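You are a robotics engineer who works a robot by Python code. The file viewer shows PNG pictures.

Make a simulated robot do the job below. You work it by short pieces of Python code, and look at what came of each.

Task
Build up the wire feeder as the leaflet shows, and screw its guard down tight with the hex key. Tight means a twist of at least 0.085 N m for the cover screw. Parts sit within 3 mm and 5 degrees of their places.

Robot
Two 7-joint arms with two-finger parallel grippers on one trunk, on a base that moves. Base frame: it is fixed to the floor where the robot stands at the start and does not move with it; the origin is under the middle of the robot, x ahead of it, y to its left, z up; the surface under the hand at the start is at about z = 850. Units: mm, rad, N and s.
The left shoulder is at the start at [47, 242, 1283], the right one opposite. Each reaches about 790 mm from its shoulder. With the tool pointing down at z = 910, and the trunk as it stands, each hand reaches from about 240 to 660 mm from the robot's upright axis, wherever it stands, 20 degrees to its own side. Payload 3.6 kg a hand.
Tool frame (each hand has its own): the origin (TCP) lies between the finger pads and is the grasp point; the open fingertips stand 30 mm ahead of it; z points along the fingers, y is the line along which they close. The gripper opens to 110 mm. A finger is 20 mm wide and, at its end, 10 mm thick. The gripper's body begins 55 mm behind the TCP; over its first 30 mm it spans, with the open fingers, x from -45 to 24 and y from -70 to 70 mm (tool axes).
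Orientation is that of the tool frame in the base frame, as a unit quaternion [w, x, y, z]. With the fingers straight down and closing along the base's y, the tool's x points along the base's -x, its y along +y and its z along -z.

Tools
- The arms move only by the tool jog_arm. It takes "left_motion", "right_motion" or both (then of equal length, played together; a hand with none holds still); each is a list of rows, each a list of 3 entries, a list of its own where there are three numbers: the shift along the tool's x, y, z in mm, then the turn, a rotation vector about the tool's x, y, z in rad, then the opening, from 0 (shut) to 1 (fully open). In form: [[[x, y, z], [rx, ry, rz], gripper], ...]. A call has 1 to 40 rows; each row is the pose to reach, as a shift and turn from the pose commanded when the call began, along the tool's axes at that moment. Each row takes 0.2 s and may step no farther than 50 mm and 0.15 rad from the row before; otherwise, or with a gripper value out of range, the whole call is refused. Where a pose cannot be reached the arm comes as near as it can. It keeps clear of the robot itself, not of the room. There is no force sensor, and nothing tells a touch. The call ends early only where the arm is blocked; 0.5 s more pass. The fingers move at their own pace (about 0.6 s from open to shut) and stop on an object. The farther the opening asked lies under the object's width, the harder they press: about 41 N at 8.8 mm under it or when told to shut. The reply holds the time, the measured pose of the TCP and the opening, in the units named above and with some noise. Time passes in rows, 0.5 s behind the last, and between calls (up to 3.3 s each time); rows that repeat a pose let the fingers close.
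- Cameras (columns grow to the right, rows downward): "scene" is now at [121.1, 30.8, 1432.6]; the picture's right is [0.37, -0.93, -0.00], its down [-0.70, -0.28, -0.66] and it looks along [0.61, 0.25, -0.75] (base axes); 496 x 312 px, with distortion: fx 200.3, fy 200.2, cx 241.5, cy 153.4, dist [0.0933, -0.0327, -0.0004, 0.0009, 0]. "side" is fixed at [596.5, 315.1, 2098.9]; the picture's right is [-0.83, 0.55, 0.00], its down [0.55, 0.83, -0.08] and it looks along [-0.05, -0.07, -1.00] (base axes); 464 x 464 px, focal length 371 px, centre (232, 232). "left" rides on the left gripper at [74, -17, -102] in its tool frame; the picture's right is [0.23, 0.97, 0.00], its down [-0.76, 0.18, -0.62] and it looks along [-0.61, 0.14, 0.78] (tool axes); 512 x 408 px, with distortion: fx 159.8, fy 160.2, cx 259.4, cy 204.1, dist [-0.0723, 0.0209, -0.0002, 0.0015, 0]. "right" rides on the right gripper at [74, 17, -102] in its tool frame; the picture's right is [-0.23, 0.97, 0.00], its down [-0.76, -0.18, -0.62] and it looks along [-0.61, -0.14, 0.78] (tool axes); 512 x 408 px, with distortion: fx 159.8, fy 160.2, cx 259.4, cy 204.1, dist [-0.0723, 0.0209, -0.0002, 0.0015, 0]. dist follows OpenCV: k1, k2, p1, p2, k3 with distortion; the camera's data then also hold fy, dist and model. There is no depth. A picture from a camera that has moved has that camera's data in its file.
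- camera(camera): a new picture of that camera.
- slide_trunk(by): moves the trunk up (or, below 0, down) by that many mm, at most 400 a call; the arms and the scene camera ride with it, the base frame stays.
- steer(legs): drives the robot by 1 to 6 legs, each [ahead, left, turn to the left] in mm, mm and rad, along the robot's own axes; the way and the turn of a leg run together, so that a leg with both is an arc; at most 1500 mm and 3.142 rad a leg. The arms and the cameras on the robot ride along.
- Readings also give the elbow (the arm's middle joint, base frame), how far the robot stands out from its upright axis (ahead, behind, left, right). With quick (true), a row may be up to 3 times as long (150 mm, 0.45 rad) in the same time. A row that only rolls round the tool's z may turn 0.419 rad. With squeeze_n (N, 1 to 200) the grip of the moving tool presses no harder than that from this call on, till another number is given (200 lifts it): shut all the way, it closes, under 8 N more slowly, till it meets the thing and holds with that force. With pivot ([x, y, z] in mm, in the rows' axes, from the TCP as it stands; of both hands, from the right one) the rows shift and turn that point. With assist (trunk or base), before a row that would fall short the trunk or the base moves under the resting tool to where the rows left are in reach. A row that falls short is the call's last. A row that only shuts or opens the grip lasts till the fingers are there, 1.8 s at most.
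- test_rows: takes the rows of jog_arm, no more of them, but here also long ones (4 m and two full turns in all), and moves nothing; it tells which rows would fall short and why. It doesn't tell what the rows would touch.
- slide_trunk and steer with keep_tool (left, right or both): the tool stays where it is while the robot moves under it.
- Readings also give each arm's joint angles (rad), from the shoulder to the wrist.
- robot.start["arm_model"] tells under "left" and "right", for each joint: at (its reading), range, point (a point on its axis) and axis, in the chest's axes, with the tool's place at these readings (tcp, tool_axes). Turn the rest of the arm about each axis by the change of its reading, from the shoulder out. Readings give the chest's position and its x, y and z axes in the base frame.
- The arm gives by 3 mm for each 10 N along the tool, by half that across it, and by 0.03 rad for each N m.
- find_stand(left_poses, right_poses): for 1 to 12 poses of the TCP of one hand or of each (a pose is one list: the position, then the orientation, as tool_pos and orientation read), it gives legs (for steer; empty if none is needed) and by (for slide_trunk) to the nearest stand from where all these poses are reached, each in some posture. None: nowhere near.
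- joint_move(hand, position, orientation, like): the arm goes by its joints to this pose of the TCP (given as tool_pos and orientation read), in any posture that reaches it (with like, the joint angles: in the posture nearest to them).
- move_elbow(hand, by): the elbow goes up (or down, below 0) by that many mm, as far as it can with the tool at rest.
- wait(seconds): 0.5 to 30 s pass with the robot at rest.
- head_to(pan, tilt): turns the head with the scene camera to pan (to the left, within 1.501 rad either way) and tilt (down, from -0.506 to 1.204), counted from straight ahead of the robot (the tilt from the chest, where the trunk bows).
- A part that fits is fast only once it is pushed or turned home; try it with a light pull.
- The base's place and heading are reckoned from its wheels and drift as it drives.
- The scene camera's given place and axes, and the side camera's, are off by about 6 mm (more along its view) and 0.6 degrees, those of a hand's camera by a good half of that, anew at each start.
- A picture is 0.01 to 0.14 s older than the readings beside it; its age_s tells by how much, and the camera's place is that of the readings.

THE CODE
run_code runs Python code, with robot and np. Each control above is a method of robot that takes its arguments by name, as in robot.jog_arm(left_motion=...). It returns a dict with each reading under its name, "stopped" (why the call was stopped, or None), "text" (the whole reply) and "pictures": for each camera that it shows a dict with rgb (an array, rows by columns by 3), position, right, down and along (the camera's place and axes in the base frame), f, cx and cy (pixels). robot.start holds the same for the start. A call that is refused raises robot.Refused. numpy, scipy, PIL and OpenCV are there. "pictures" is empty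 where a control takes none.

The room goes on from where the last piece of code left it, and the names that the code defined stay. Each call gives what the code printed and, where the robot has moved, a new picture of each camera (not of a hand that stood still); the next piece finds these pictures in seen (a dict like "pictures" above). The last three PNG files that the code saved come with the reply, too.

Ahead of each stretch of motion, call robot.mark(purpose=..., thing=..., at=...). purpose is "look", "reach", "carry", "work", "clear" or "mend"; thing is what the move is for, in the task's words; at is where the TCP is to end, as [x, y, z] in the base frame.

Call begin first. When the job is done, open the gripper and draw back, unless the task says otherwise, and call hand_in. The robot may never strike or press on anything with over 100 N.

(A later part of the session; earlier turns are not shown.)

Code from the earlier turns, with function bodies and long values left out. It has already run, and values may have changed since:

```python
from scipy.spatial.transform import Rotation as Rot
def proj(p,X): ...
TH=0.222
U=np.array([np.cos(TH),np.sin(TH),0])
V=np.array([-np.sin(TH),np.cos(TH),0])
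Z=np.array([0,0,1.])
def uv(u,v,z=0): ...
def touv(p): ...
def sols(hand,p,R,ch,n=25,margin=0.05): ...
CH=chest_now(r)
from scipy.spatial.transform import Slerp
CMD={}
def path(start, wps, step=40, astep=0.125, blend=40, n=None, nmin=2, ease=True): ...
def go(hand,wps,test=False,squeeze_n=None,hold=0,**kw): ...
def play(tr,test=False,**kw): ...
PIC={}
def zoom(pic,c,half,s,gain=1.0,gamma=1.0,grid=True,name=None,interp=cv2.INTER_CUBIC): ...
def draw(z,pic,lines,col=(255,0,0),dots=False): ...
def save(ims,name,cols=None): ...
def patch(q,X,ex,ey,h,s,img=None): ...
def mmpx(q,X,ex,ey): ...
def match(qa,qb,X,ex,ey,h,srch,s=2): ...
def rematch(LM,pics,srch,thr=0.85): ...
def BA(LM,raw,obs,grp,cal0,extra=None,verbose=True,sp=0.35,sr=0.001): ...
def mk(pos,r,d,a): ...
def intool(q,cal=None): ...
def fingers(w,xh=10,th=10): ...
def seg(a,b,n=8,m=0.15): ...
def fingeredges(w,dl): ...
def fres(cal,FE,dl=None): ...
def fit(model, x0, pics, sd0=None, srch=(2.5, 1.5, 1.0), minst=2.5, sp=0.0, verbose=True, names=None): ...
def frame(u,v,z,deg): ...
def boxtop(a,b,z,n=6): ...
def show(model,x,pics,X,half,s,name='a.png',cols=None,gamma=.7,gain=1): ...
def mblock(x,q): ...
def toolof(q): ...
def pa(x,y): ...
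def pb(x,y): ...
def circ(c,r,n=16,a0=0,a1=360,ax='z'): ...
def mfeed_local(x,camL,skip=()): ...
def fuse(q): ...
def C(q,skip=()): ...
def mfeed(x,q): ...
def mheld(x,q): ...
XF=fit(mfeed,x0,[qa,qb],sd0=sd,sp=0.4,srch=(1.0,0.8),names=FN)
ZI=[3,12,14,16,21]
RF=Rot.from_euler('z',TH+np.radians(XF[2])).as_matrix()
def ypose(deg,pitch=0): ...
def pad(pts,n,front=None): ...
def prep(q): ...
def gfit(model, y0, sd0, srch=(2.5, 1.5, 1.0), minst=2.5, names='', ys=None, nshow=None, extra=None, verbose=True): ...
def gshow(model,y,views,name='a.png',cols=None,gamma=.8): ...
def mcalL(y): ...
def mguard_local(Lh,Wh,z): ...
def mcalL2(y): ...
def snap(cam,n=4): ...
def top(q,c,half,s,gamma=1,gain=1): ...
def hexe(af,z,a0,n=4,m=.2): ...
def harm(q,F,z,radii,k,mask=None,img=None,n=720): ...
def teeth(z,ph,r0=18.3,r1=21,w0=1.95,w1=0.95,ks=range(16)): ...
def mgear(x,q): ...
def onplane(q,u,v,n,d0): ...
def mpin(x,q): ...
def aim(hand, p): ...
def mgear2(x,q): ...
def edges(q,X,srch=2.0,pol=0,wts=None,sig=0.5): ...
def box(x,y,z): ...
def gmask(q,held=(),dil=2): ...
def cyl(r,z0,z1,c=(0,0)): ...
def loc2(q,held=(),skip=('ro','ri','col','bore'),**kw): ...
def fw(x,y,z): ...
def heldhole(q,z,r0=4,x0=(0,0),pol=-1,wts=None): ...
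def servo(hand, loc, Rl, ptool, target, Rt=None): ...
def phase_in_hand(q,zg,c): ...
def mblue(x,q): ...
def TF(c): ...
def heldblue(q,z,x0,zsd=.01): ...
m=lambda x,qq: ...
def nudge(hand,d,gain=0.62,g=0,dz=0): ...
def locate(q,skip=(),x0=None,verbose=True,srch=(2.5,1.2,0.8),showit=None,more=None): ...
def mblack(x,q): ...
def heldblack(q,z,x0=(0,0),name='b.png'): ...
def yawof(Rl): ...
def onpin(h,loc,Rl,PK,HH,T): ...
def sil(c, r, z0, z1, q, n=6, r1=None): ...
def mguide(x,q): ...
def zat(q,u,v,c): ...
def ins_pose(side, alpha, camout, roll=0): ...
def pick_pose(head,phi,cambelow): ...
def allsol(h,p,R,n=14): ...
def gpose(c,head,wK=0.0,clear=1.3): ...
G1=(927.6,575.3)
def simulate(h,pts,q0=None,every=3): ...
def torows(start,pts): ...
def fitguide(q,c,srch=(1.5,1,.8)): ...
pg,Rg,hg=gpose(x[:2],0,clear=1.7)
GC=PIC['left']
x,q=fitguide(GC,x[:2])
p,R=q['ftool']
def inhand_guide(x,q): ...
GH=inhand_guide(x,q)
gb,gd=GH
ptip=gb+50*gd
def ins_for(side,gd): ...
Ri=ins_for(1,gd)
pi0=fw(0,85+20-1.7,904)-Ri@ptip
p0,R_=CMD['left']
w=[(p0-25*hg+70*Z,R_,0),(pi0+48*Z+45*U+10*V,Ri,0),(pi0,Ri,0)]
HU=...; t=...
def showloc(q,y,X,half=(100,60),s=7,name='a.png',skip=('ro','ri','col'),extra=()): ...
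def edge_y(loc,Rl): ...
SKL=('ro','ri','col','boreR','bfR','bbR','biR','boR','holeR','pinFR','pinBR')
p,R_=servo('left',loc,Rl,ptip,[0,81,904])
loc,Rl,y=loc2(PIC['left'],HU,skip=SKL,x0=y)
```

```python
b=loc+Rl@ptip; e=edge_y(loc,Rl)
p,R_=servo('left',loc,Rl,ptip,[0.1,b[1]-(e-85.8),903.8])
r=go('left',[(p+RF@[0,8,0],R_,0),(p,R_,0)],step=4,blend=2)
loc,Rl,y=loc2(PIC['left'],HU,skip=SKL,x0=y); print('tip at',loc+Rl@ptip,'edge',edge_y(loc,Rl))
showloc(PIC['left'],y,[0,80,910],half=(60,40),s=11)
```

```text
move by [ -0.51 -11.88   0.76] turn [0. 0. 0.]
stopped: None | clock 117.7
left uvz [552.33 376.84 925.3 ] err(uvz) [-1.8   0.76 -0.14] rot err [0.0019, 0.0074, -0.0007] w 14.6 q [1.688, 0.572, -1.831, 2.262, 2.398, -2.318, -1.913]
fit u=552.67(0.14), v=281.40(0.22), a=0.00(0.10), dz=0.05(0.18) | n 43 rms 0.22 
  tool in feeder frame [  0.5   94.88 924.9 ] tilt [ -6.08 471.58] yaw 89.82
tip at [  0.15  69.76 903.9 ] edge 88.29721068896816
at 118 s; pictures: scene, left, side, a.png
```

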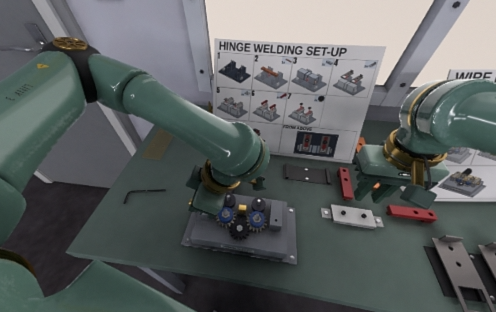

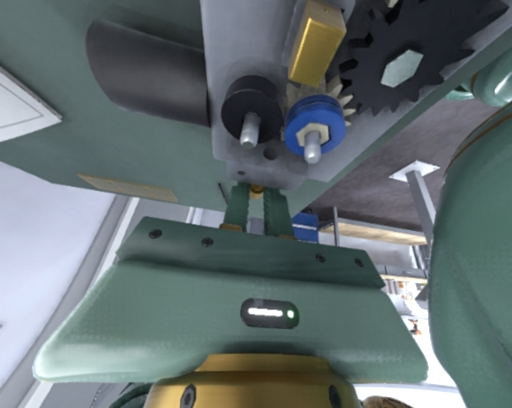

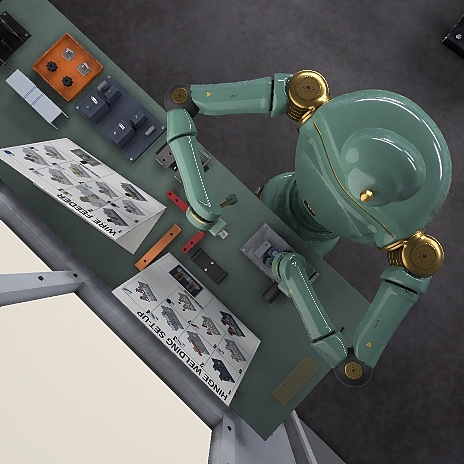

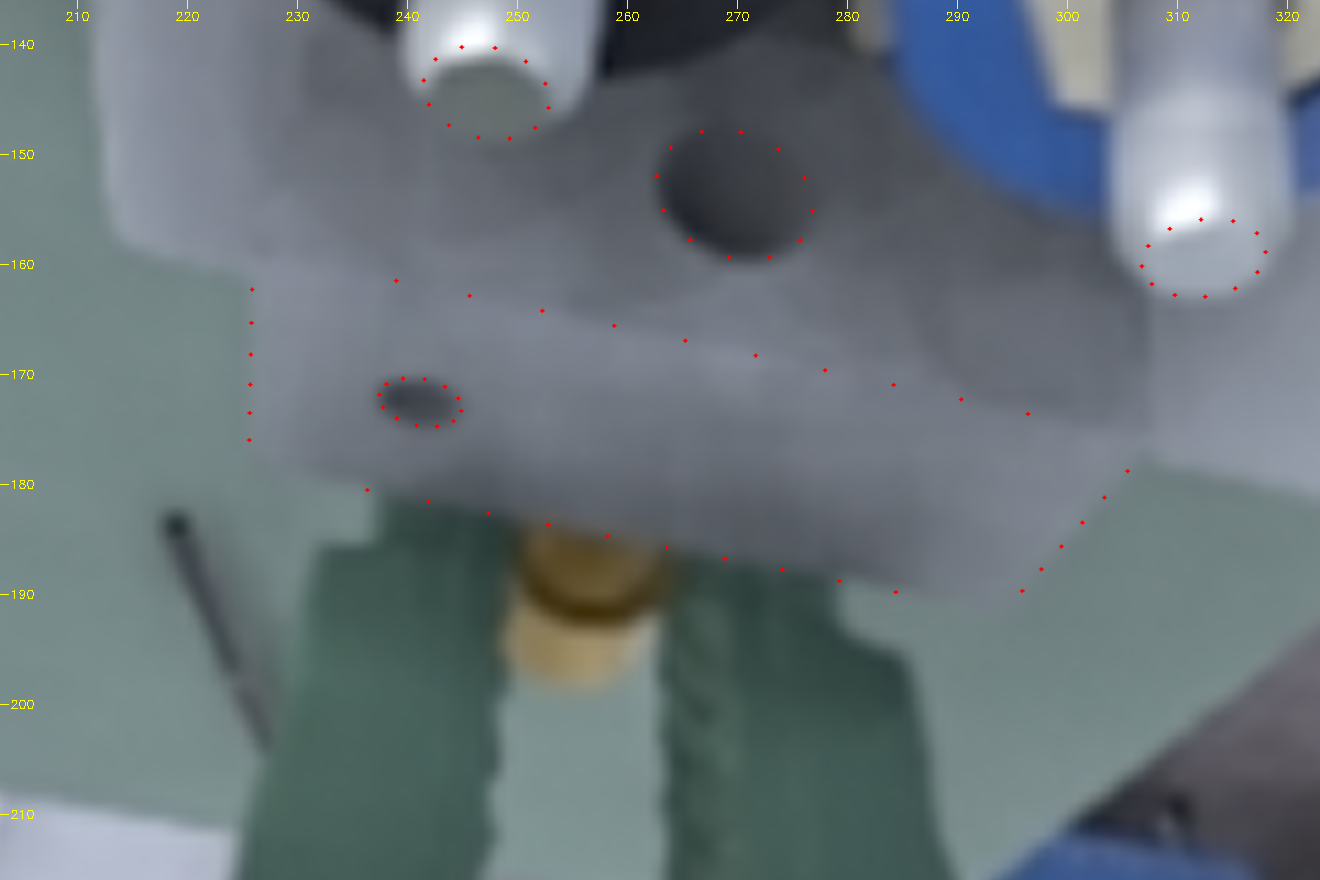

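```python
Pc=gb+6*gd
def pivot_rows(hand,side,loc,Rl,Pc,a0,angles,clear=0.8,g=0):
    p0,R0=CMD[hand]; Pw=p0+R0@Pc; Pl=loc+Rl@Pc; pts=[]
    for a in angles:
        yy=side*(85+clear+(10-Pc[0]+12*np.sin(a))/np.cos(a))
        R=Rot.from_rotvec(RF@[1,0,0]*(-side)*(a0-a)).as_matrix()@R0
        P=Pw+RF@np.array([0-Pl[0],yy-Pl[1],904-Pl[2]]); pts.append((P-R@Pc,R,g))
    return pts
a0=np.arctan2(-gd[2],gd[0])
pts=pivot_rows('left',1,loc,Rl,Pc,a0,np.linspace(a0,0,9)); print(touv(pts[-1][1][:,2]),touv(pts[-1][0]))
t=play({'left':pts},test=True)
if 'every row' in t['text']:
    r=play({'left':pts},squeeze_n=5)
    loc,Rl,y=loc2(PIC['left'],[cyl(12,18,36,(-3,0)),box([0,40],[-6,6],[20,34])],skip=SKL,x0=y); print('head middle at',loc+Rl@Pc,'edge',edge_y(loc,Rl))
    showloc(PIC['left'],y,[0,80,910],half=(60,45),s=11)
```

```text
[ 0.  0. -1.] [554.07 376.92 931.74]
every row is in reach
stopped: None | clock 119.8
left uvz [553.4  377.52 933.  ] err(uvz) [-0.67  0.6   1.26] rot err [-0.0047, 0.0037, -0.0033] w 15.6 q [1.372, 0.942, -1.403, 2.468, 2.023, -2.026, -2.313]
fit u=553.29(0.12), v=281.17(0.09), a=-0.03(0.09), dz=-0.70(0.25) | n 44 rms 0.25 
  tool in feeder frame [  0.82  95.47 933.01] tilt [-3.79 -4.04] yaw 89.98
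head middle at [  0.41 102.18 905.71] edge 85.40127865562216
at 120 s; pictures: scene, left, side, a.png
```

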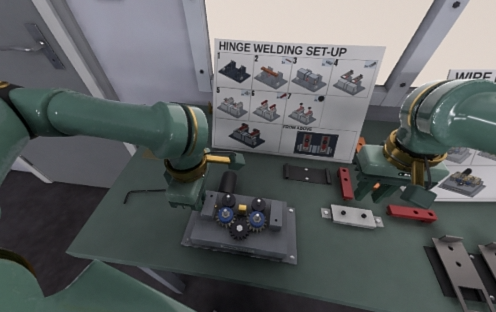

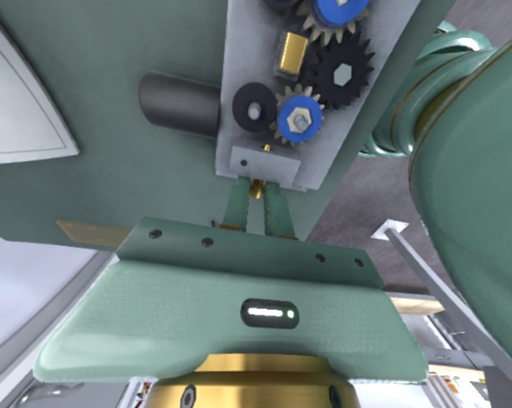

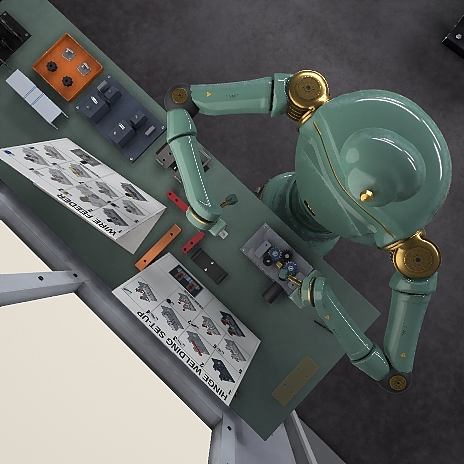

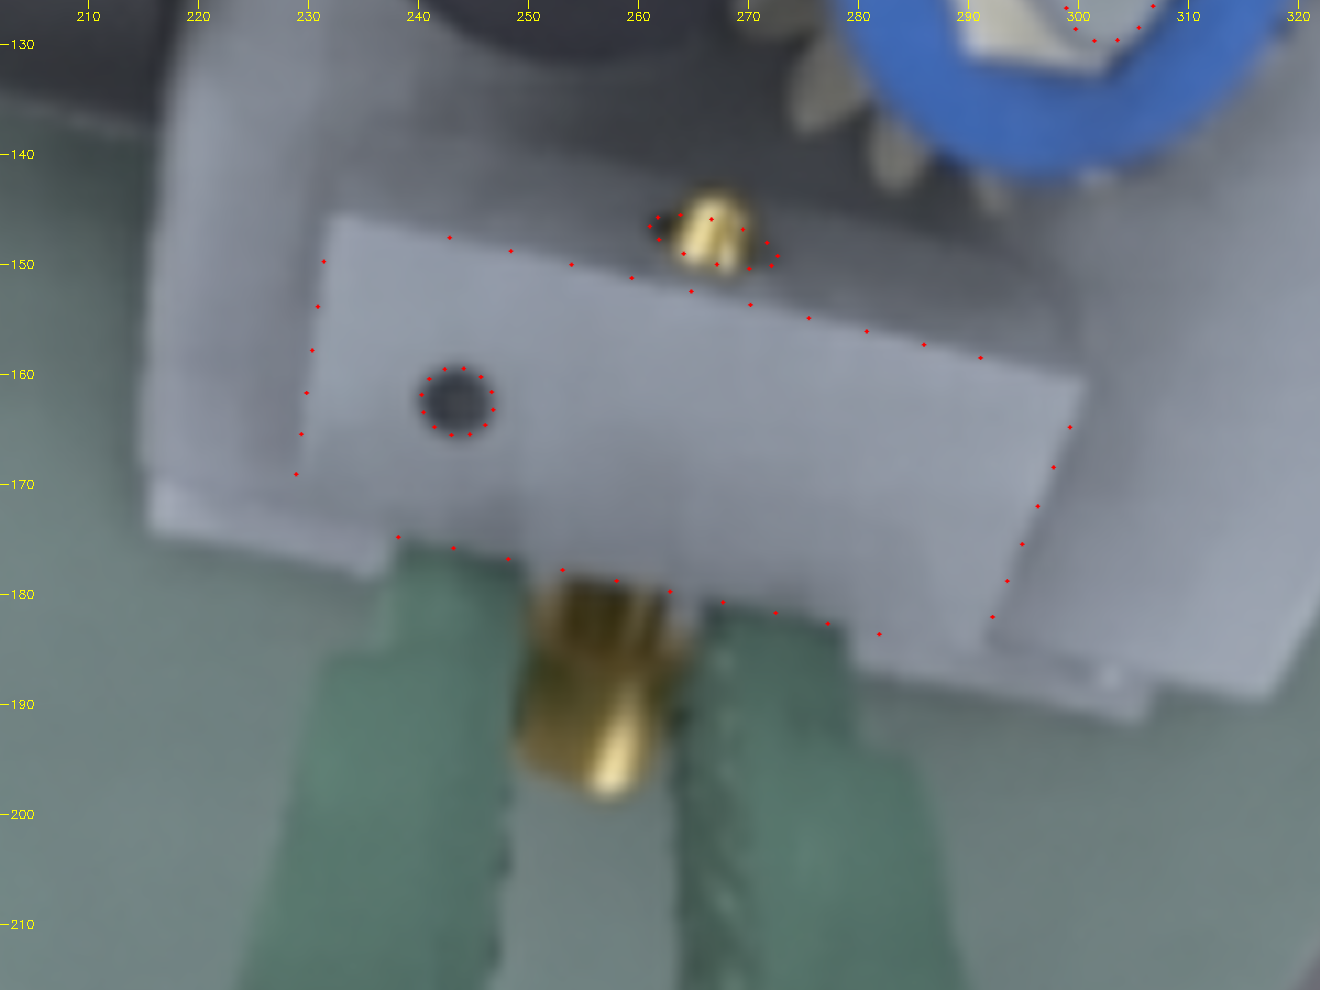

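```python
def pushhome(hand,side,loc,Rl,over=1.5):
    p0,R0=CMD[hand]; e=abs(edge_y(loc,Rl)); dz=929.5-loc[2]; dx=-loc[0]
    D=lambda s,z=dz:p0+RF@np.array([dx,side*(s-e),z])
    pts=[(p0,R0,0.2),(D(96,dz/2),R0,0.2),(D(108),R0,0.2),(D(113),R0,0.2),(D(113),R0,0)]
    pts+=[(D(s),R0,0) for s in(109,105,101,98.5,97-over)]
    return play({hand:pts},squeeze_n=20)
robot.mark(purpose="work",thing="first guide tube",at=fw(0,107,929.5).tolist())
r=pushhome('left',1,loc,Rl)
loc,Rl,y=loc2(PIC['left'],[box([10,45],[-9,9],[17,34])],skip=SKL,x0=y); print('edge',edge_y(loc,Rl))
def guide_wire(side,gap=0): return [circ([0,side*(47+gap),904],2.2,12,ax='y'),circ([0,side*(97+gap),904],8,12,0,180,ax='y'),circ([0,side*(85+gap),904],8,12,0,180,ax='y')]
showloc(PIC['left'],y,[0,72,910],half=(60,48),s=11,extra=guide_wire(1))
```

```text
stopped: None | clock 123.2
left uvz [553.35 388.19 929.3 ] err(uvz) [0.12 1.17 1.07] rot err [-0.0006, 0.0056, -0.0046] w 0.0 q [1.349, 0.986, -1.396, 2.48, 2.005, -2.016, -2.349]
fit u=553.63(0.10), v=281.32(0.06), a=-0.00(0.08), dz=-0.54(0.19) | n 51 rms 0.2 
  tool in feeder frame [  0.49 106.44 929.51] tilt [-5.96  0.55] yaw 89.85
edge 96.45177858536023
at 123 s; pictures: scene, left, side, a.png
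```

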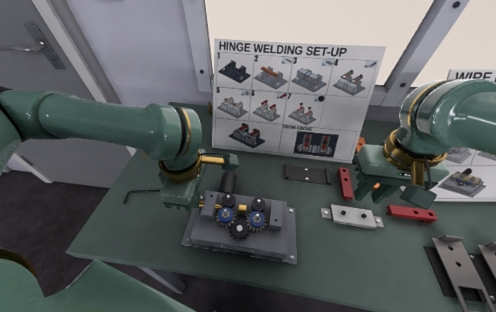

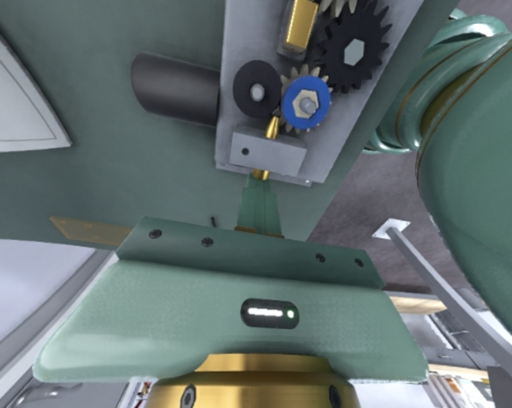

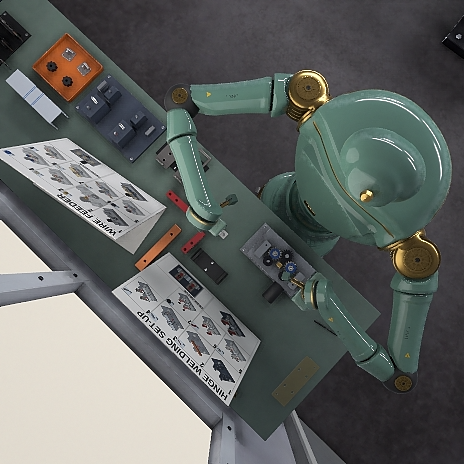

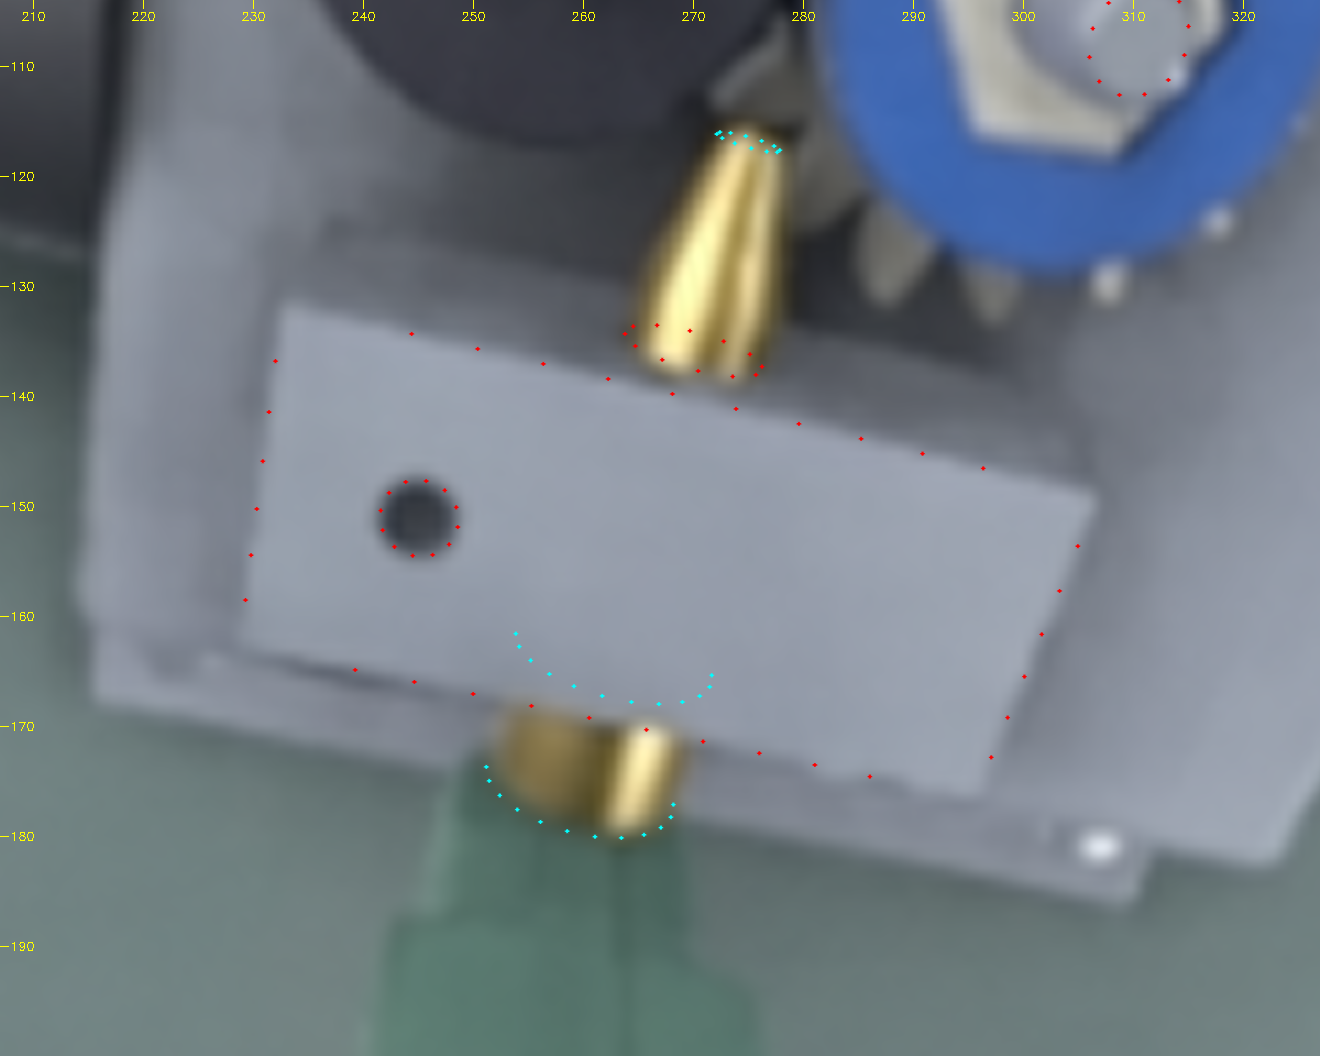

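```python
G2=(949.2,463.3)
def allsol2(h,p,R,n=30):
    s=[a for a in sols(h,p,R,CH,n) if a[0][2]<0.3 and a[0][0]>0]; s.sort(key=lambda a:(a[0][5]>0,a[1][3][2]))
    out=[];last=None
    for a in s:
        k=(a[0][5]>0,int(a[1][3][2]//40))
        if k!=last: print('     ',a[0],touv(a[1][3]).round())
        last=k
for hd in(-25,-35,-45):
    pg2,Rg2,hg2=gpose(G2,hd,clear=1.7); print('g2',hd); allsol2('left',pg2,Rg2)
Ri2=ins_for(-1,gd); print('ins'); allsol2('left',fw(0,-85,904)-Ri2@ptip,Ri2)
print('upright'); allsol2('left',fw(0,-96,931),ypose(-90))
```

```text
g2 -25
      [ 0.57  0.35  0.09  1.38  0.99 -0.97  2.91] [492. 554. 917.]
      [ 0.57  0.4   0.02  1.38  1.   -0.92  2.95] [492. 569. 922.]
      [ 0.69  0.77 -0.54  1.38  0.99 -0.56 -2.95] [509. 650. 983.]
      [ 0.82  0.88 -0.84  1.38  0.9  -0.43 -2.73] [ 522.  669. 1016.]
      [ 0.97  0.94 -1.09  1.38  0.75 -0.34 -2.48] [ 533.  677. 1043.]
      [ 1.28  0.99 -1.59  1.38  0.23 -0.24 -1.76] [ 554.  679. 1088.]
      [ 1.62  0.93 -2.13  1.37 -0.47 -0.29 -0.76] [ 578.  664. 1136.]
      [ 0.62  0.66 -0.34  1.37 -2.48  0.68 -0.3 ] [501. 628. 958.]
      [ 0.77  0.84 -0.72  1.37 -2.44  0.48  0.08] [ 517.  663. 1004.]
      [ 1.48  0.97 -1.9   1.37  2.81  0.24  1.85] [ 567.  673. 1115.]
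      [ 1.53  0.96 -1.97  1.37  2.71  0.26  1.98] [ 571.  671. 1122.]
g2 -35
      [ 0.65  0.63 -0.25  1.26  1.42 -0.8   2.73] [509. 621. 960.]
      [ 0.93  0.92 -0.97  1.26  1.69 -0.36  2.74] [ 532.  673. 1035.]
      [ 1.12  0.97 -1.3   1.26  1.9  -0.21  2.63] [ 544.  678. 1065.]
      [ 1.34  0.98 -1.67  1.25  2.74 -0.09  1.89] [ 558.  677. 1095.]
      [ 0.63  0.57 -0.16  1.26 -2.21  0.86 -0.88] [507. 609. 951.]
      [ 0.65  0.64 -0.26  1.25 -2.13  0.79 -0.82] [509. 623. 961.]
      [ 0.79  0.83 -0.68  1.25 -1.83  0.52 -0.64] [ 521.  660. 1006.]
      [ 1.11  0.97 -1.3   1.25 -1.35  0.21 -0.62] [ 544.  678. 1064.]
      [ 1.27  0.98 -1.56  1.25 -0.88  0.11 -0.92] [ 554.  678. 1086.]
      [ 1.55  0.95 -2.02  1.26  1.06  0.15 -2.65] [ 573.  668. 1124.]
      [ 1.8   0.81 -2.52  1.25  1.49  0.4  -2.93] [ 597.  639. 1165.]
g2 -45
      [ 0.73  0.36  0.23  1.09  1.44 -1.3   2.43] [530. 553. 946.]
      [ 0.79  0.73 -0.47  1.08  1.88 -0.83  2.38] [530. 637. 993.]
      [ 0.82  0.77 -0.58  1.08  1.95 -0.77  2.35] [ 532.  645. 1003.]
      [ 1.    0.89 -1.01  1.08  2.3  -0.57  2.17] [ 544.  664. 1041.]
      [ 1.5   0.92 -1.96  1.08 -2.77 -0.42  1.36] [ 576.  661. 1115.]
      [ 1.6   0.88 -2.17  1.08 -2.46 -0.45  1.17] [ 585.  653. 1130.]
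      [ 0.77  0.7  -0.41  1.08 -1.75  0.86 -1.2 ] [529. 632. 988.]
      [ 0.9   0.84 -0.79  1.08 -1.37  0.66 -1.2 ] [ 538.  656. 1022.]
      [ 1.    0.89 -1.02  1.08 -1.12  0.56 -1.26] [ 544.  664. 1041.]
      [ 1.26  0.94 -1.52  1.08 -0.5   0.43 -1.56] [ 560.  668. 1082.]
      [ 1.73  0.81 -2.46  1.08  0.81  0.55 -2.44] [ 597.  637. 1151.]
ins
      [ 0.66  0.18 -0.78  2.2   1.63 -2.35  0.75] [497. 479. 910.]
      [ 0.85  0.34 -0.97  2.2   1.58 -2.04  0.74] [544. 513. 950.]
      [ 1.15  0.47 -1.28  2.2   1.53 -1.66  0.74] [ 595.  539. 1022.]
      [ 1.38  0.51 -1.51  2.2   1.5  -1.41  0.76] [ 618.  543. 1077.]
      [ 1.85  0.43 -1.99  2.2   1.41 -0.91  0.82] [ 637.  518. 1198.]
      [ 2.35  0.03 -2.49  2.2   0.7  -0.23  1.53] [ 585.  414. 1337.]
      [ 0.46 -0.06 -0.58  2.2   2.4   2.8   1.49] [433. 422. 884.]
      [ 1.04  0.43 -1.17  2.2  -2.71  1.79  2.76] [579. 532. 995.]
      [ 1.19  0.48 -1.32  2.2  -2.58  1.62  2.92] [ 599.  540. 1031.]
      [ 1.68  0.48 -1.81  2.2  -2.29  1.1  -2.95] [ 635.  532. 1151.]
      [ 2.3   0.1  -2.44  2.2  -2.33  0.31 -2.04] [ 598.  432. 1322.]
upright
      [ 1.11  0.17 -1.15  1.99  2.32 -2.81  1.47] [ 586.  448. 1001.]
      [ 1.33  0.24 -1.36  1.99  2.09 -2.29  1.16] [ 618.  462. 1060.]
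      [ 1.53  0.26 -1.56  1.99  2.03 -1.97  1.03] [ 634.  464. 1114.]
      [ 1.57  0.26 -1.59  1.99  2.03 -1.93  1.01] [ 635.  464. 1122.]
      [ 1.72  0.25 -1.74  1.99  2.02 -1.71  0.93] [ 639.  459. 1166.]
      [ 2.55 -0.3  -2.51  1.99  2.72 -0.51 -0.05] [ 513.  326. 1372.]
      [ 1.43  0.26 -1.46  1.99 -2.56  2.13  2.76] [ 627.  464. 1086.]
at 123 s; pictures: none, as the robot has not moved
```

```python
def handpts(hand,p,R,w=30):
    s=1 if hand=='right' else -1
    P=[box([-10,10],[-w/2-10,w/2+10],[30]),box([-10,10],[-w/2-16,w/2+16],[0]),box([-45,24],[-66,0,66],[-55,-85]),box([-45,35],[-66,66],[-120]),circ([0,0,-150],48,8),circ([0,0,-215],48,8),box([58,110],[s*17-22,s*17+22],[-92,-140])]
    return np.concatenate(P)@R.T+p
def clear_leaf(X):
    u=X@U; v=X@V; z=X[:,2]; nf=np.array([-265,150.])/304.5
    d=np.maximum.reduce([v-418,(u-771)*nf[0]+(z-850)*nf[1],z-1118]); return d.min()
def check(hand,pts):
    a=[handpts(hand,p,R) for p,R,g in pts]; print('leaflet',np.round([clear_leaf(x) for x in a]).astype(int).tolist()); print('lowest',np.round([x[:,2].min() for x in a]).astype(int).tolist(),'max u',round(max((x@U).max() for x in a)))
def mix(Ra,Rb,f): return Slerp([0,1],Rot.from_matrix([Ra,Rb]))(f).as_matrix()
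pg2,Rg2,hg2=gpose(G2,-22,clear=1.7)
p0,R0=CMD['left']
w1=[(p0+RF@[0,14,6],R0,0),(p0+RF@[25,45,60],mix(R0,Rg2,.1),0.1),(uv(780,545,975),mix(R0,Rg2,.75),0.28),(pg2-30*hg2+32*Z,Rg2,0.28)]
pts=path((p0,R0,0),w1,blend=50); check('left',pts+[(pg2,Rg2,0)]); q=simulate('left',pts+[(pg2,Rg2,0)])
pi2=fw(0,-85-20-1.0,904)-Ri2@ptip
w2=[(pg2-45*hg2+80*Z,Rg2,0),(uv(730,470,1010),mix(Rg2,Ri2,.45),0),(uv(600,215,1000),Ri2,0),(pi2+[0,0,45],Ri2,0),(pi2,Ri2,0)]
pts2=path((pg2,Rg2,0),w2,blend=50); check('left',pts2); q=simulate('left',pts2,q)
al=pts[1::2]+[(pg2,Rg2,0)]+pts2; print(len(al)); print(robot.test_rows(left_motion=torows(CMD['left'],al))['text'])
```

```text
leaflet [195, 196, 188, 168, 145, 123, 102, 82, 87, 77, 82, 75, 60, 34, 23, 17, 6]
lowest [907, 937, 952, 952, 950, 948, 946, 945, 945, 944, 940, 929, 914, 899, 888, 884, 852] max u 967
0 [555. 403. 938.] [ 1.41  1.05 -1.42  2.48  2.02 -1.97 -2.41] 4.1 0.009 elb [ 552.  691. 1120.]
1 [569. 421. 968.] [ 1.57  1.17 -1.46  2.48  2.07 -1.87 -2.51] 7.2 0.015 elb [ 532.  717. 1152.]
2 [588. 437. 985.] [ 1.64  1.29 -1.47  2.48  2.05 -1.77 -2.6 ] 3.8 0.008 elb [ 504.  739. 1166.]
3 [611. 450. 986.] [ 1.6   1.38 -1.44  2.46  1.95 -1.65 -2.68] 0.0 0.0 elb [ 479.  754. 1165.]
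6 [683. 491. 981.] [ 1.51  1.54 -1.44  2.3   1.7  -1.21 -2.87] 0.0 0.0 elb [ 434.  775. 1168.]
9 [755. 531. 976.] [ 1.45  1.57 -1.49  2.1   1.5  -0.78 -2.9 ] 0.0 0.0 elb [ 424.  779. 1168.]
12 [840. 514. 941.] [ 1.34  1.35 -1.52  1.85  0.91 -0.47 -2.38] 0.1 0.0 elb [ 481.  751. 1138.]
15 [901. 483. 907.] [ 1.13  1.1  -1.33  1.6   0.45 -0.44 -1.94] 0.0 0.0 elb [ 524.  708. 1086.]
16 [929. 471. 875.] [ 1.12  0.97 -1.35  1.4   0.4  -0.35 -1.97] 0.0 0.0 elb [ 544.  679. 1065.]
leaflet [10, 16, 22, 35, 34, 32, 30, 28, 33, 50, 66, 80, 91, 100, 109, 118, 128, 138, 148, 158, 169, 179, 189, 200, 204, 193, 188]
lowest [868, 901, 924, 935, 939, 943, 947, 951, 956, 961, 966, 969, 970, 969, 969, 969, 968, 967, 967, 967, 967, 967, 962, 950, 930, 905, 894] max u 959
0 [920. 475. 891.] [ 1.15  1.02 -1.35  1.48  0.44 -0.39 -1.96] 0.0 0.0 elb [ 538.  690. 1076.]
3 [868. 486. 961.] [ 1.26  1.24 -1.37  1.84  0.7  -0.67 -1.86] 0.0 0.0 elb [ 506.  732. 1120.]
6 [815. 480. 980.] [ 1.31  1.3  -1.32  2.06  0.99 -1.04 -1.52] 0.0 0.0 elb [ 495.  742. 1134.]
9 [761. 474. 999.] [ 1.39  1.33 -1.29  2.21  1.32 -1.35 -1.16] 0.0 0.0 elb [ 489.  748. 1147.]
12 [ 715.  441. 1009.] [ 1.47  1.26 -1.28  2.29  1.62 -1.6  -0.71] 0.0 0.0 elb [ 508.  735. 1151.]
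15 [ 679.  370. 1006.] [ 1.54  1.06 -1.32  2.28  1.81 -1.71 -0.21] 0.0 0.0 elb [ 556.  692. 1147.]
18 [ 643.  299. 1003.] [ 1.57  0.87 -1.36  2.24  1.89 -1.65  0.19] 0.0 0.0 elb [ 591.  646. 1143.]
21 [ 606.  228. 1000.] [ 1.53  0.7  -1.37  2.21  1.85 -1.52  0.53] 0.0 0.0 elb [ 614.  598. 1129.]
24 [555. 153. 961.] [ 1.46  0.44 -1.46  2.17  1.62 -1.47  0.81] 0.0 0.0 elb [ 628.  520. 1098.]
26 [553. 151. 925.] [ 1.37  0.43 -1.5   2.14  1.5  -1.44  0.77] 0.0 0.0 elb [ 620.  521. 1072.]
36
every row is in reach
at 123 s; pictures: scene, side
```

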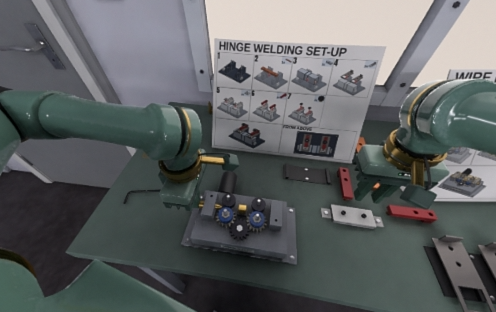

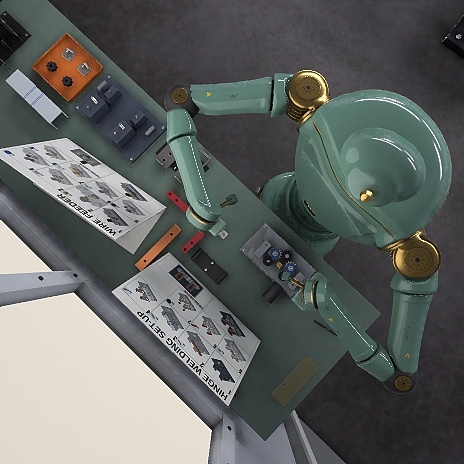

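```python
p0,R0=CMD['left']
robot.mark(purpose="reach",thing="second guide tube",at=pg2.tolist())
w1=[(p0+RF@[2,12,5],R0,0),(p0+RF@[45,40,55],mix(R0,Rg2,.12),0.1),(uv(780,555,975),mix(R0,Rg2,.75),0.28),(pg2-30*hg2+32*Z+4*V,Rg2,0.28)]
t=go('left',w1,test=True,blend=50)
if 'every row' in t['text']:
    r=go('left',w1,blend=50,squeeze_n=25)
    GA2=PIC['left']; x,q=fitguide(GA2,G2,(2.5,1.5,1)); print(touv(q['ftool'][0])); show(mguide,x,[q],uv(*G2,875),44,11)
```

```text
every row is in reach
stopped: None | clock 127.1
left uvz [898.95 485.89 906.5 ] err(uvz) [-2.23 -0.81 -0.11] rot err [-0.0014, 0.0031, -0.0025] w 30.3 q [0.909, 1.075, -1.025, 1.611, 0.616, -0.489, -2.206]
fit u=949.28(0.33), v=462.93(0.21), zt=899.19(0.46), rt=2.36(0.09), zh=861.63(0.50), rh=8.10(0.15), rs=4.75(0.11), zc=888.53(0.98) | n 54 rms 0.19 
[899.39 485.65 906.32]
at 127 s; pictures: scene, left, side, a.png
```

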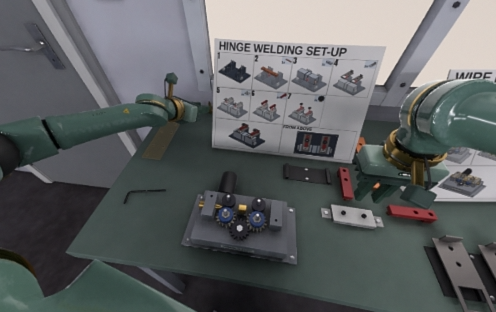

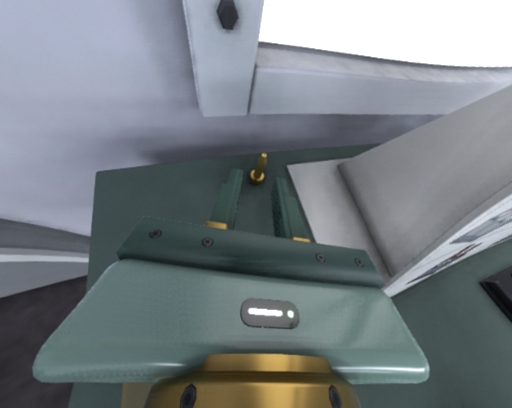

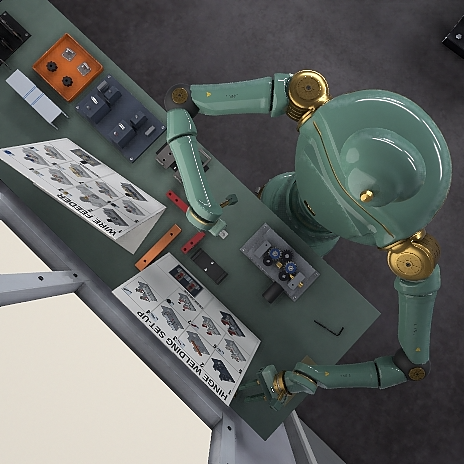

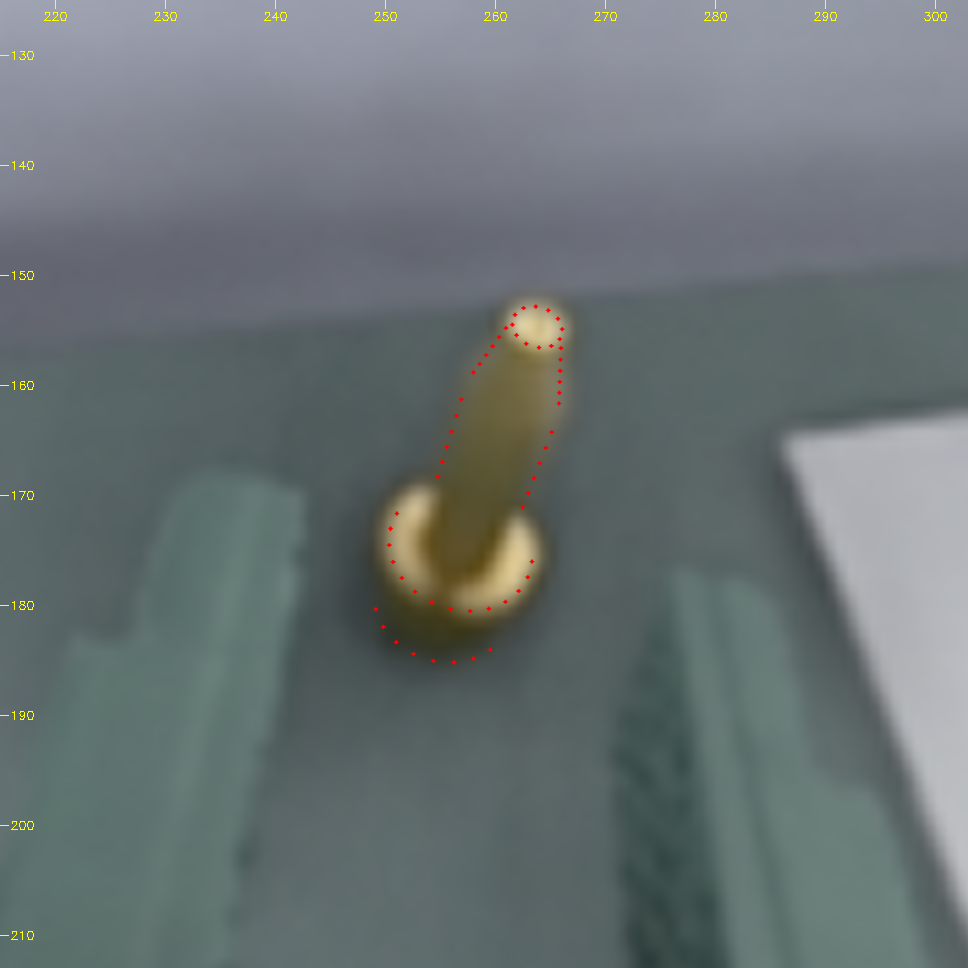

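```python
pg2,Rg2,hg2=gpose(x[:2],-22,wK=-0.6,clear=1.9)
r=go('left',[((aim('left',pg2)+pg2)/2,Rg2,0.24)],step=12)
x,q=fitguide(PIC['left'],x[:2]); p,R=q['ftool']; K=p+30*R[:,2]-10*R[:,0]; print('corner',touv(K))
want=uv(x[0],x[1],851.9)+0.7*hg2; d=want-K; print(touv(d))
p0,R_=CMD['left']
if np.linalg.norm(d)<4:
    pts=([(p0+d*.9,R_,0.24)] if np.linalg.norm(d)>0.9 else [])
    pts+=[((pts[-1][0] if pts else p0),R_,0)]
    r=play({'left':pts},squeeze_n=25)
    x,q=fitguide(PIC['left'],x[:2]); p,R=q['ftool']; print('corner',touv(p+30*R[:,2]-10*R[:,0]),'axis in tool',R.T@(uv(x[0],x[1],856)-p))
    GH=inhand_guide(x,q); print(GH)
show(mguide,x,[q],uv(*G2,875),40,12)
```

```text
stopped: None | clock 128.9
left uvz [930.17 469.82 875.  ] err(uvz) [-0.35 -1.57  0.04] rot err [0.0006, 0.0057, -0.0014] w 26.6 q [0.969, 0.941, -1.091, 1.403, 0.62, -0.401, -2.293]
fit u=949.37(0.21), v=462.93(0.15), zt=899.49(0.34), rt=2.24(0.07), zh=861.83(0.32), rh=8.16(0.15), rs=4.59(0.11), zc=889.04(0.83) | n 54 rms 0.17 
corner [950.27 461.89 852.88]
[-0.25  0.79 -0.98]
stopped: None | clock 130.0
left uvz [929.11 472.83 872.7 ] err(uvz) [-1.19  0.73 -1.38] rot err [0.0009, 0.0012, 0.0013] w 15.0 q [0.951, 0.939, -1.072, 1.405, 0.593, -0.405, -2.278]
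fit u=948.22(0.28), v=464.94(0.19), zt=900.88(0.63), rt=1.62(0.17), zh=861.93(0.30), rh=8.07(0.21), rs=4.88(0.14), zc=887.72(0.96) | n 26 rms 0.17 
corner [949.59 464.7  850.43] axis in tool [-5.73  0.29 26.18]
(array([-11.03,   0.29,  29.  ]), array([ 0.88, -0.  , -0.47]))
at 130 s; pictures: scene, left, side, a.png
```

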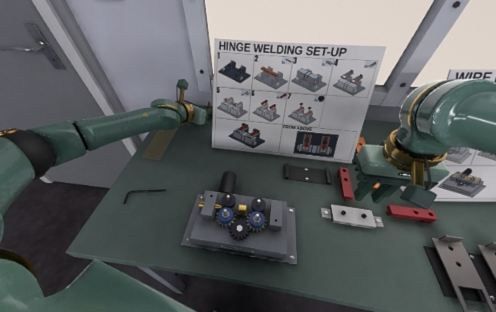

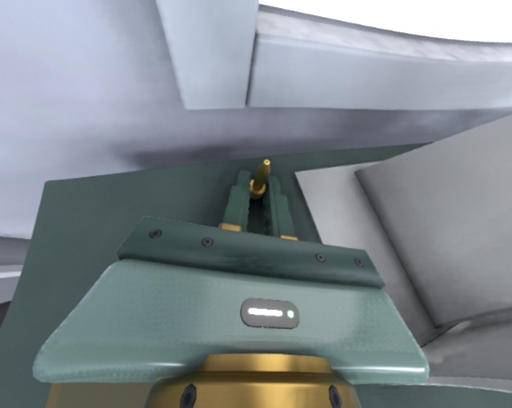

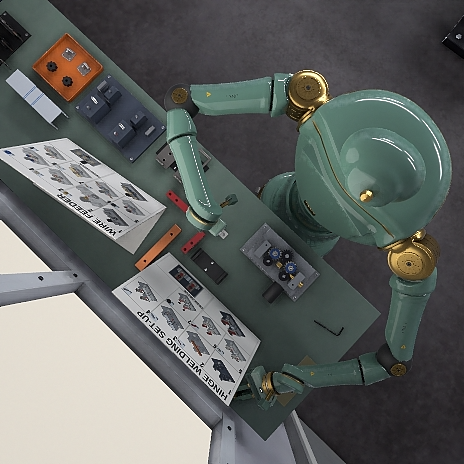

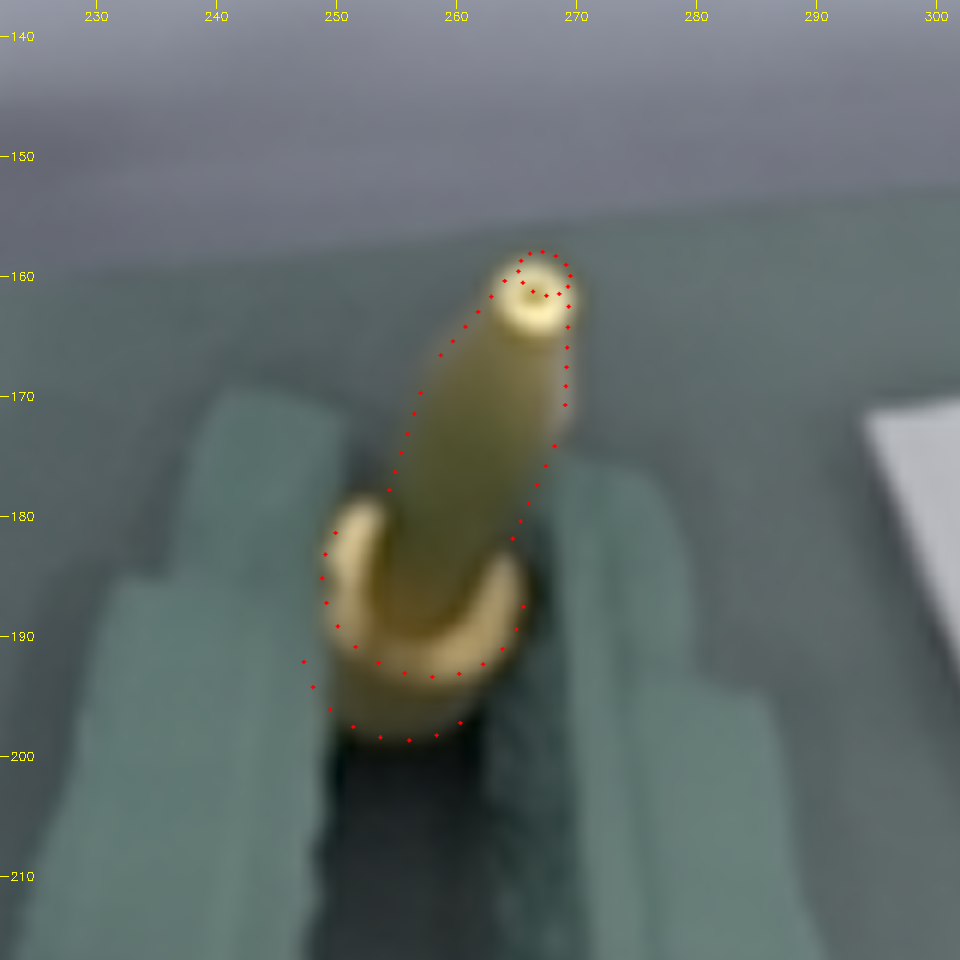

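```python
gb=np.array([-11.85,0.3,29.8]); ptip=gb+50*gd; Pc=gb+6*gd
Ri2=ins_for(-1,gd); pi2=fw(0,-85-20-1.0,904)-Ri2@ptip
robot.mark(purpose="carry",thing="second guide tube",at=(fw(0,-66,904)-Ri2@ptip).tolist())
p0,R0=CMD['left']
w2=[(p0-35*hg2+70*Z+22*V,R0,0),(uv(730,490,1005),mix(R0,Ri2,.45),0),(uv(590,215,995),Ri2,0),(pi2+[0,0,48],Ri2,0),(pi2,Ri2,0)]
pts=path((p0,R0,0),w2,blend=50); check('left',pts)
t=play({'left':pts},test=True)
SKR=('ro','ri','col','boreL','bfL','bbL','biL','boL','holeL','pinFL','pinBL')
if 'every row' in t['text']:
    r=play({'left':pts})
    loc,Rl,y=loc2(PIC['left'],HU,skip=SKR,srch=(4,2.5,1.5,1),x0=[552.9,281.5,.1,0]); print('tip at',loc+Rl@ptip,'axis',Rl@gd)
    showloc(PIC['left'],y,[0,-75,910],half=(90,75),s=7,extra=[np.array([loc+Rl@ptip])])
```

```text
leaflet [15, 30, 38, 37, 49, 51, 49, 47, 45, 53, 70, 84, 94, 105, 115, 126, 137, 148, 159, 171, 182, 193, 203, 205, 193, 187]
lowest [867, 898, 919, 927, 931, 936, 941, 946, 952, 958, 962, 965, 964, 964, 964, 963, 962, 962, 962, 962, 963, 960, 950, 931, 905, 894] max u 961
every row is in reach
stopped: None | clock 135.6
left uvz [555.05 151.81 925.5 ] err(uvz) [1.87 1.07 0.72] rot err [-0.0029, -0.0017, -0.0005] w 14.9 q [1.218, 0.419, -1.342, 2.142, 1.52, -1.606, 0.754]
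fit u=553.64(0.08), v=280.75(0.05), a=-0.07(0.08), dz=0.05(0.08) | n 65 rms 0.13 
  tool in feeder frame [   1.16 -129.11  925.6 ] tilt [   1.27 -471.18] yaw -89.81
tip at [   1.29 -103.6   904.73] axis [-0.  1. -0.]
at 136 s; pictures: scene, left, side, a.png
```

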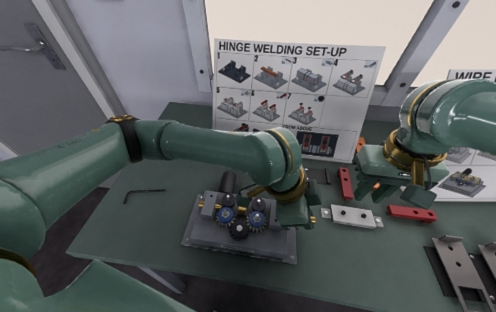

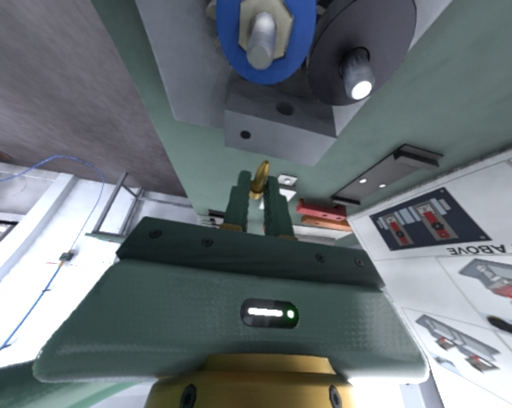

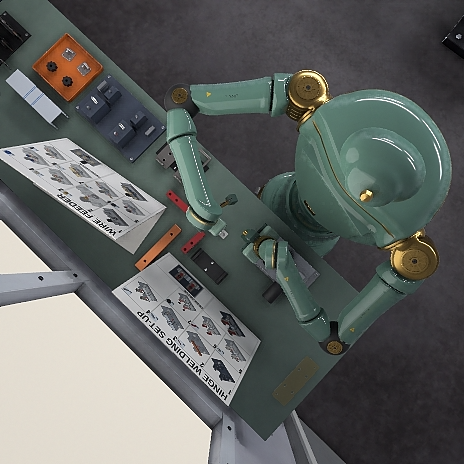

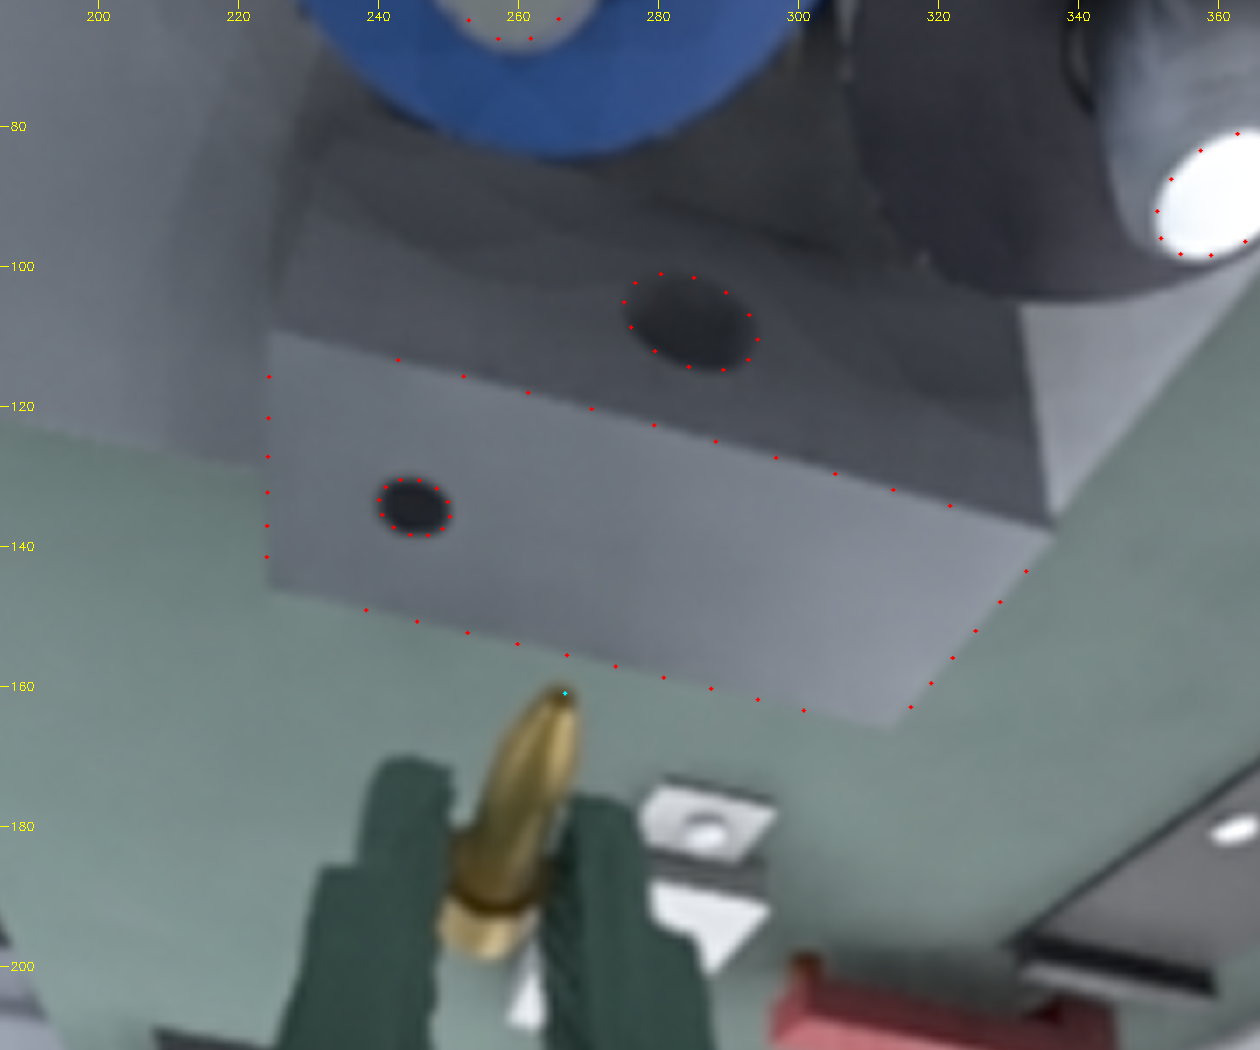

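```python
p,R_=servo('left',loc,Rl,ptip,[0.2,-81,904.1])
r=go('left',[(p+RF@[0,-14,0],R_,0),(p,R_,0)],step=6,blend=4)
loc,Rl,y=loc2(PIC['left'],HU,skip=SKR,x0=y); b=loc+Rl@ptip; e=edge_y(loc,Rl); print('tip at',b,'edge',e)
if abs(b[1])<83 and abs(b[0])<1.6 and abs(b[2]-904)<1.6:
    p,R_=servo('left',loc,Rl,ptip,[b[0]*.2,b[1]-(e+85.8),904+(b[2]-904)*.2])
    r=go('left',[(p+RF@[0,-8,0],R_,0),(p,R_,0)],step=4,blend=2)
    loc,Rl,y=loc2(PIC['left'],HU,skip=SKR,x0=y); print('tip at',loc+Rl@ptip,'edge',edge_y(loc,Rl))
showloc(PIC['left'],y,[0,-80,910],half=(60,40),s=11)
```

```text
move by [-1.09 22.6  -0.63] turn [0. 0. 0.]
stopped: None | clock 137.1
left uvz [552.49 173.2  925.9 ] err(uvz) [ 0.46 -0.14  1.75] rot err [-0.0029, -0.0017, -0.0005] w 14.9 q [1.208, 0.489, -1.339, 2.208, 1.524, -1.599, 0.749]
fit u=553.81(0.10), v=280.43(0.11), a=-0.09(0.08), dz=0.48(0.11) | n 61 rms 0.16 
  tool in feeder frame [  -1.35 -107.77  925.36] tilt [   1.71 -470.65] yaw -89.79
tip at [ -1.24 -82.25 904.5 ] edge -101.4236981357616
  move by [ 0.99 15.62 -0.4 ] turn [0. 0. 0.]
stopped: None | clock 138.5
left uvz [553.14 189.66 924.6 ] err(uvz) [0.15 0.69 0.85] rot err [-0.0029, -0.0017, -0.0005] w 14.9 q [1.189, 0.539, -1.318, 2.244, 1.531, -1.6, 0.731]
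fit u=553.71(0.11), v=281.53(0.17), a=-0.08(0.09), dz=0.03(0.15) | n 42 rms 0.2 
  tool in feeder frame [ -0.19 -92.5  924.05] tilt [   1.75 -470.61] yaw -89.79
tip at [ -0.07 -66.98 903.19] edge -85.4559941220769
at 139 s; pictures: scene, left, side, a.png
```

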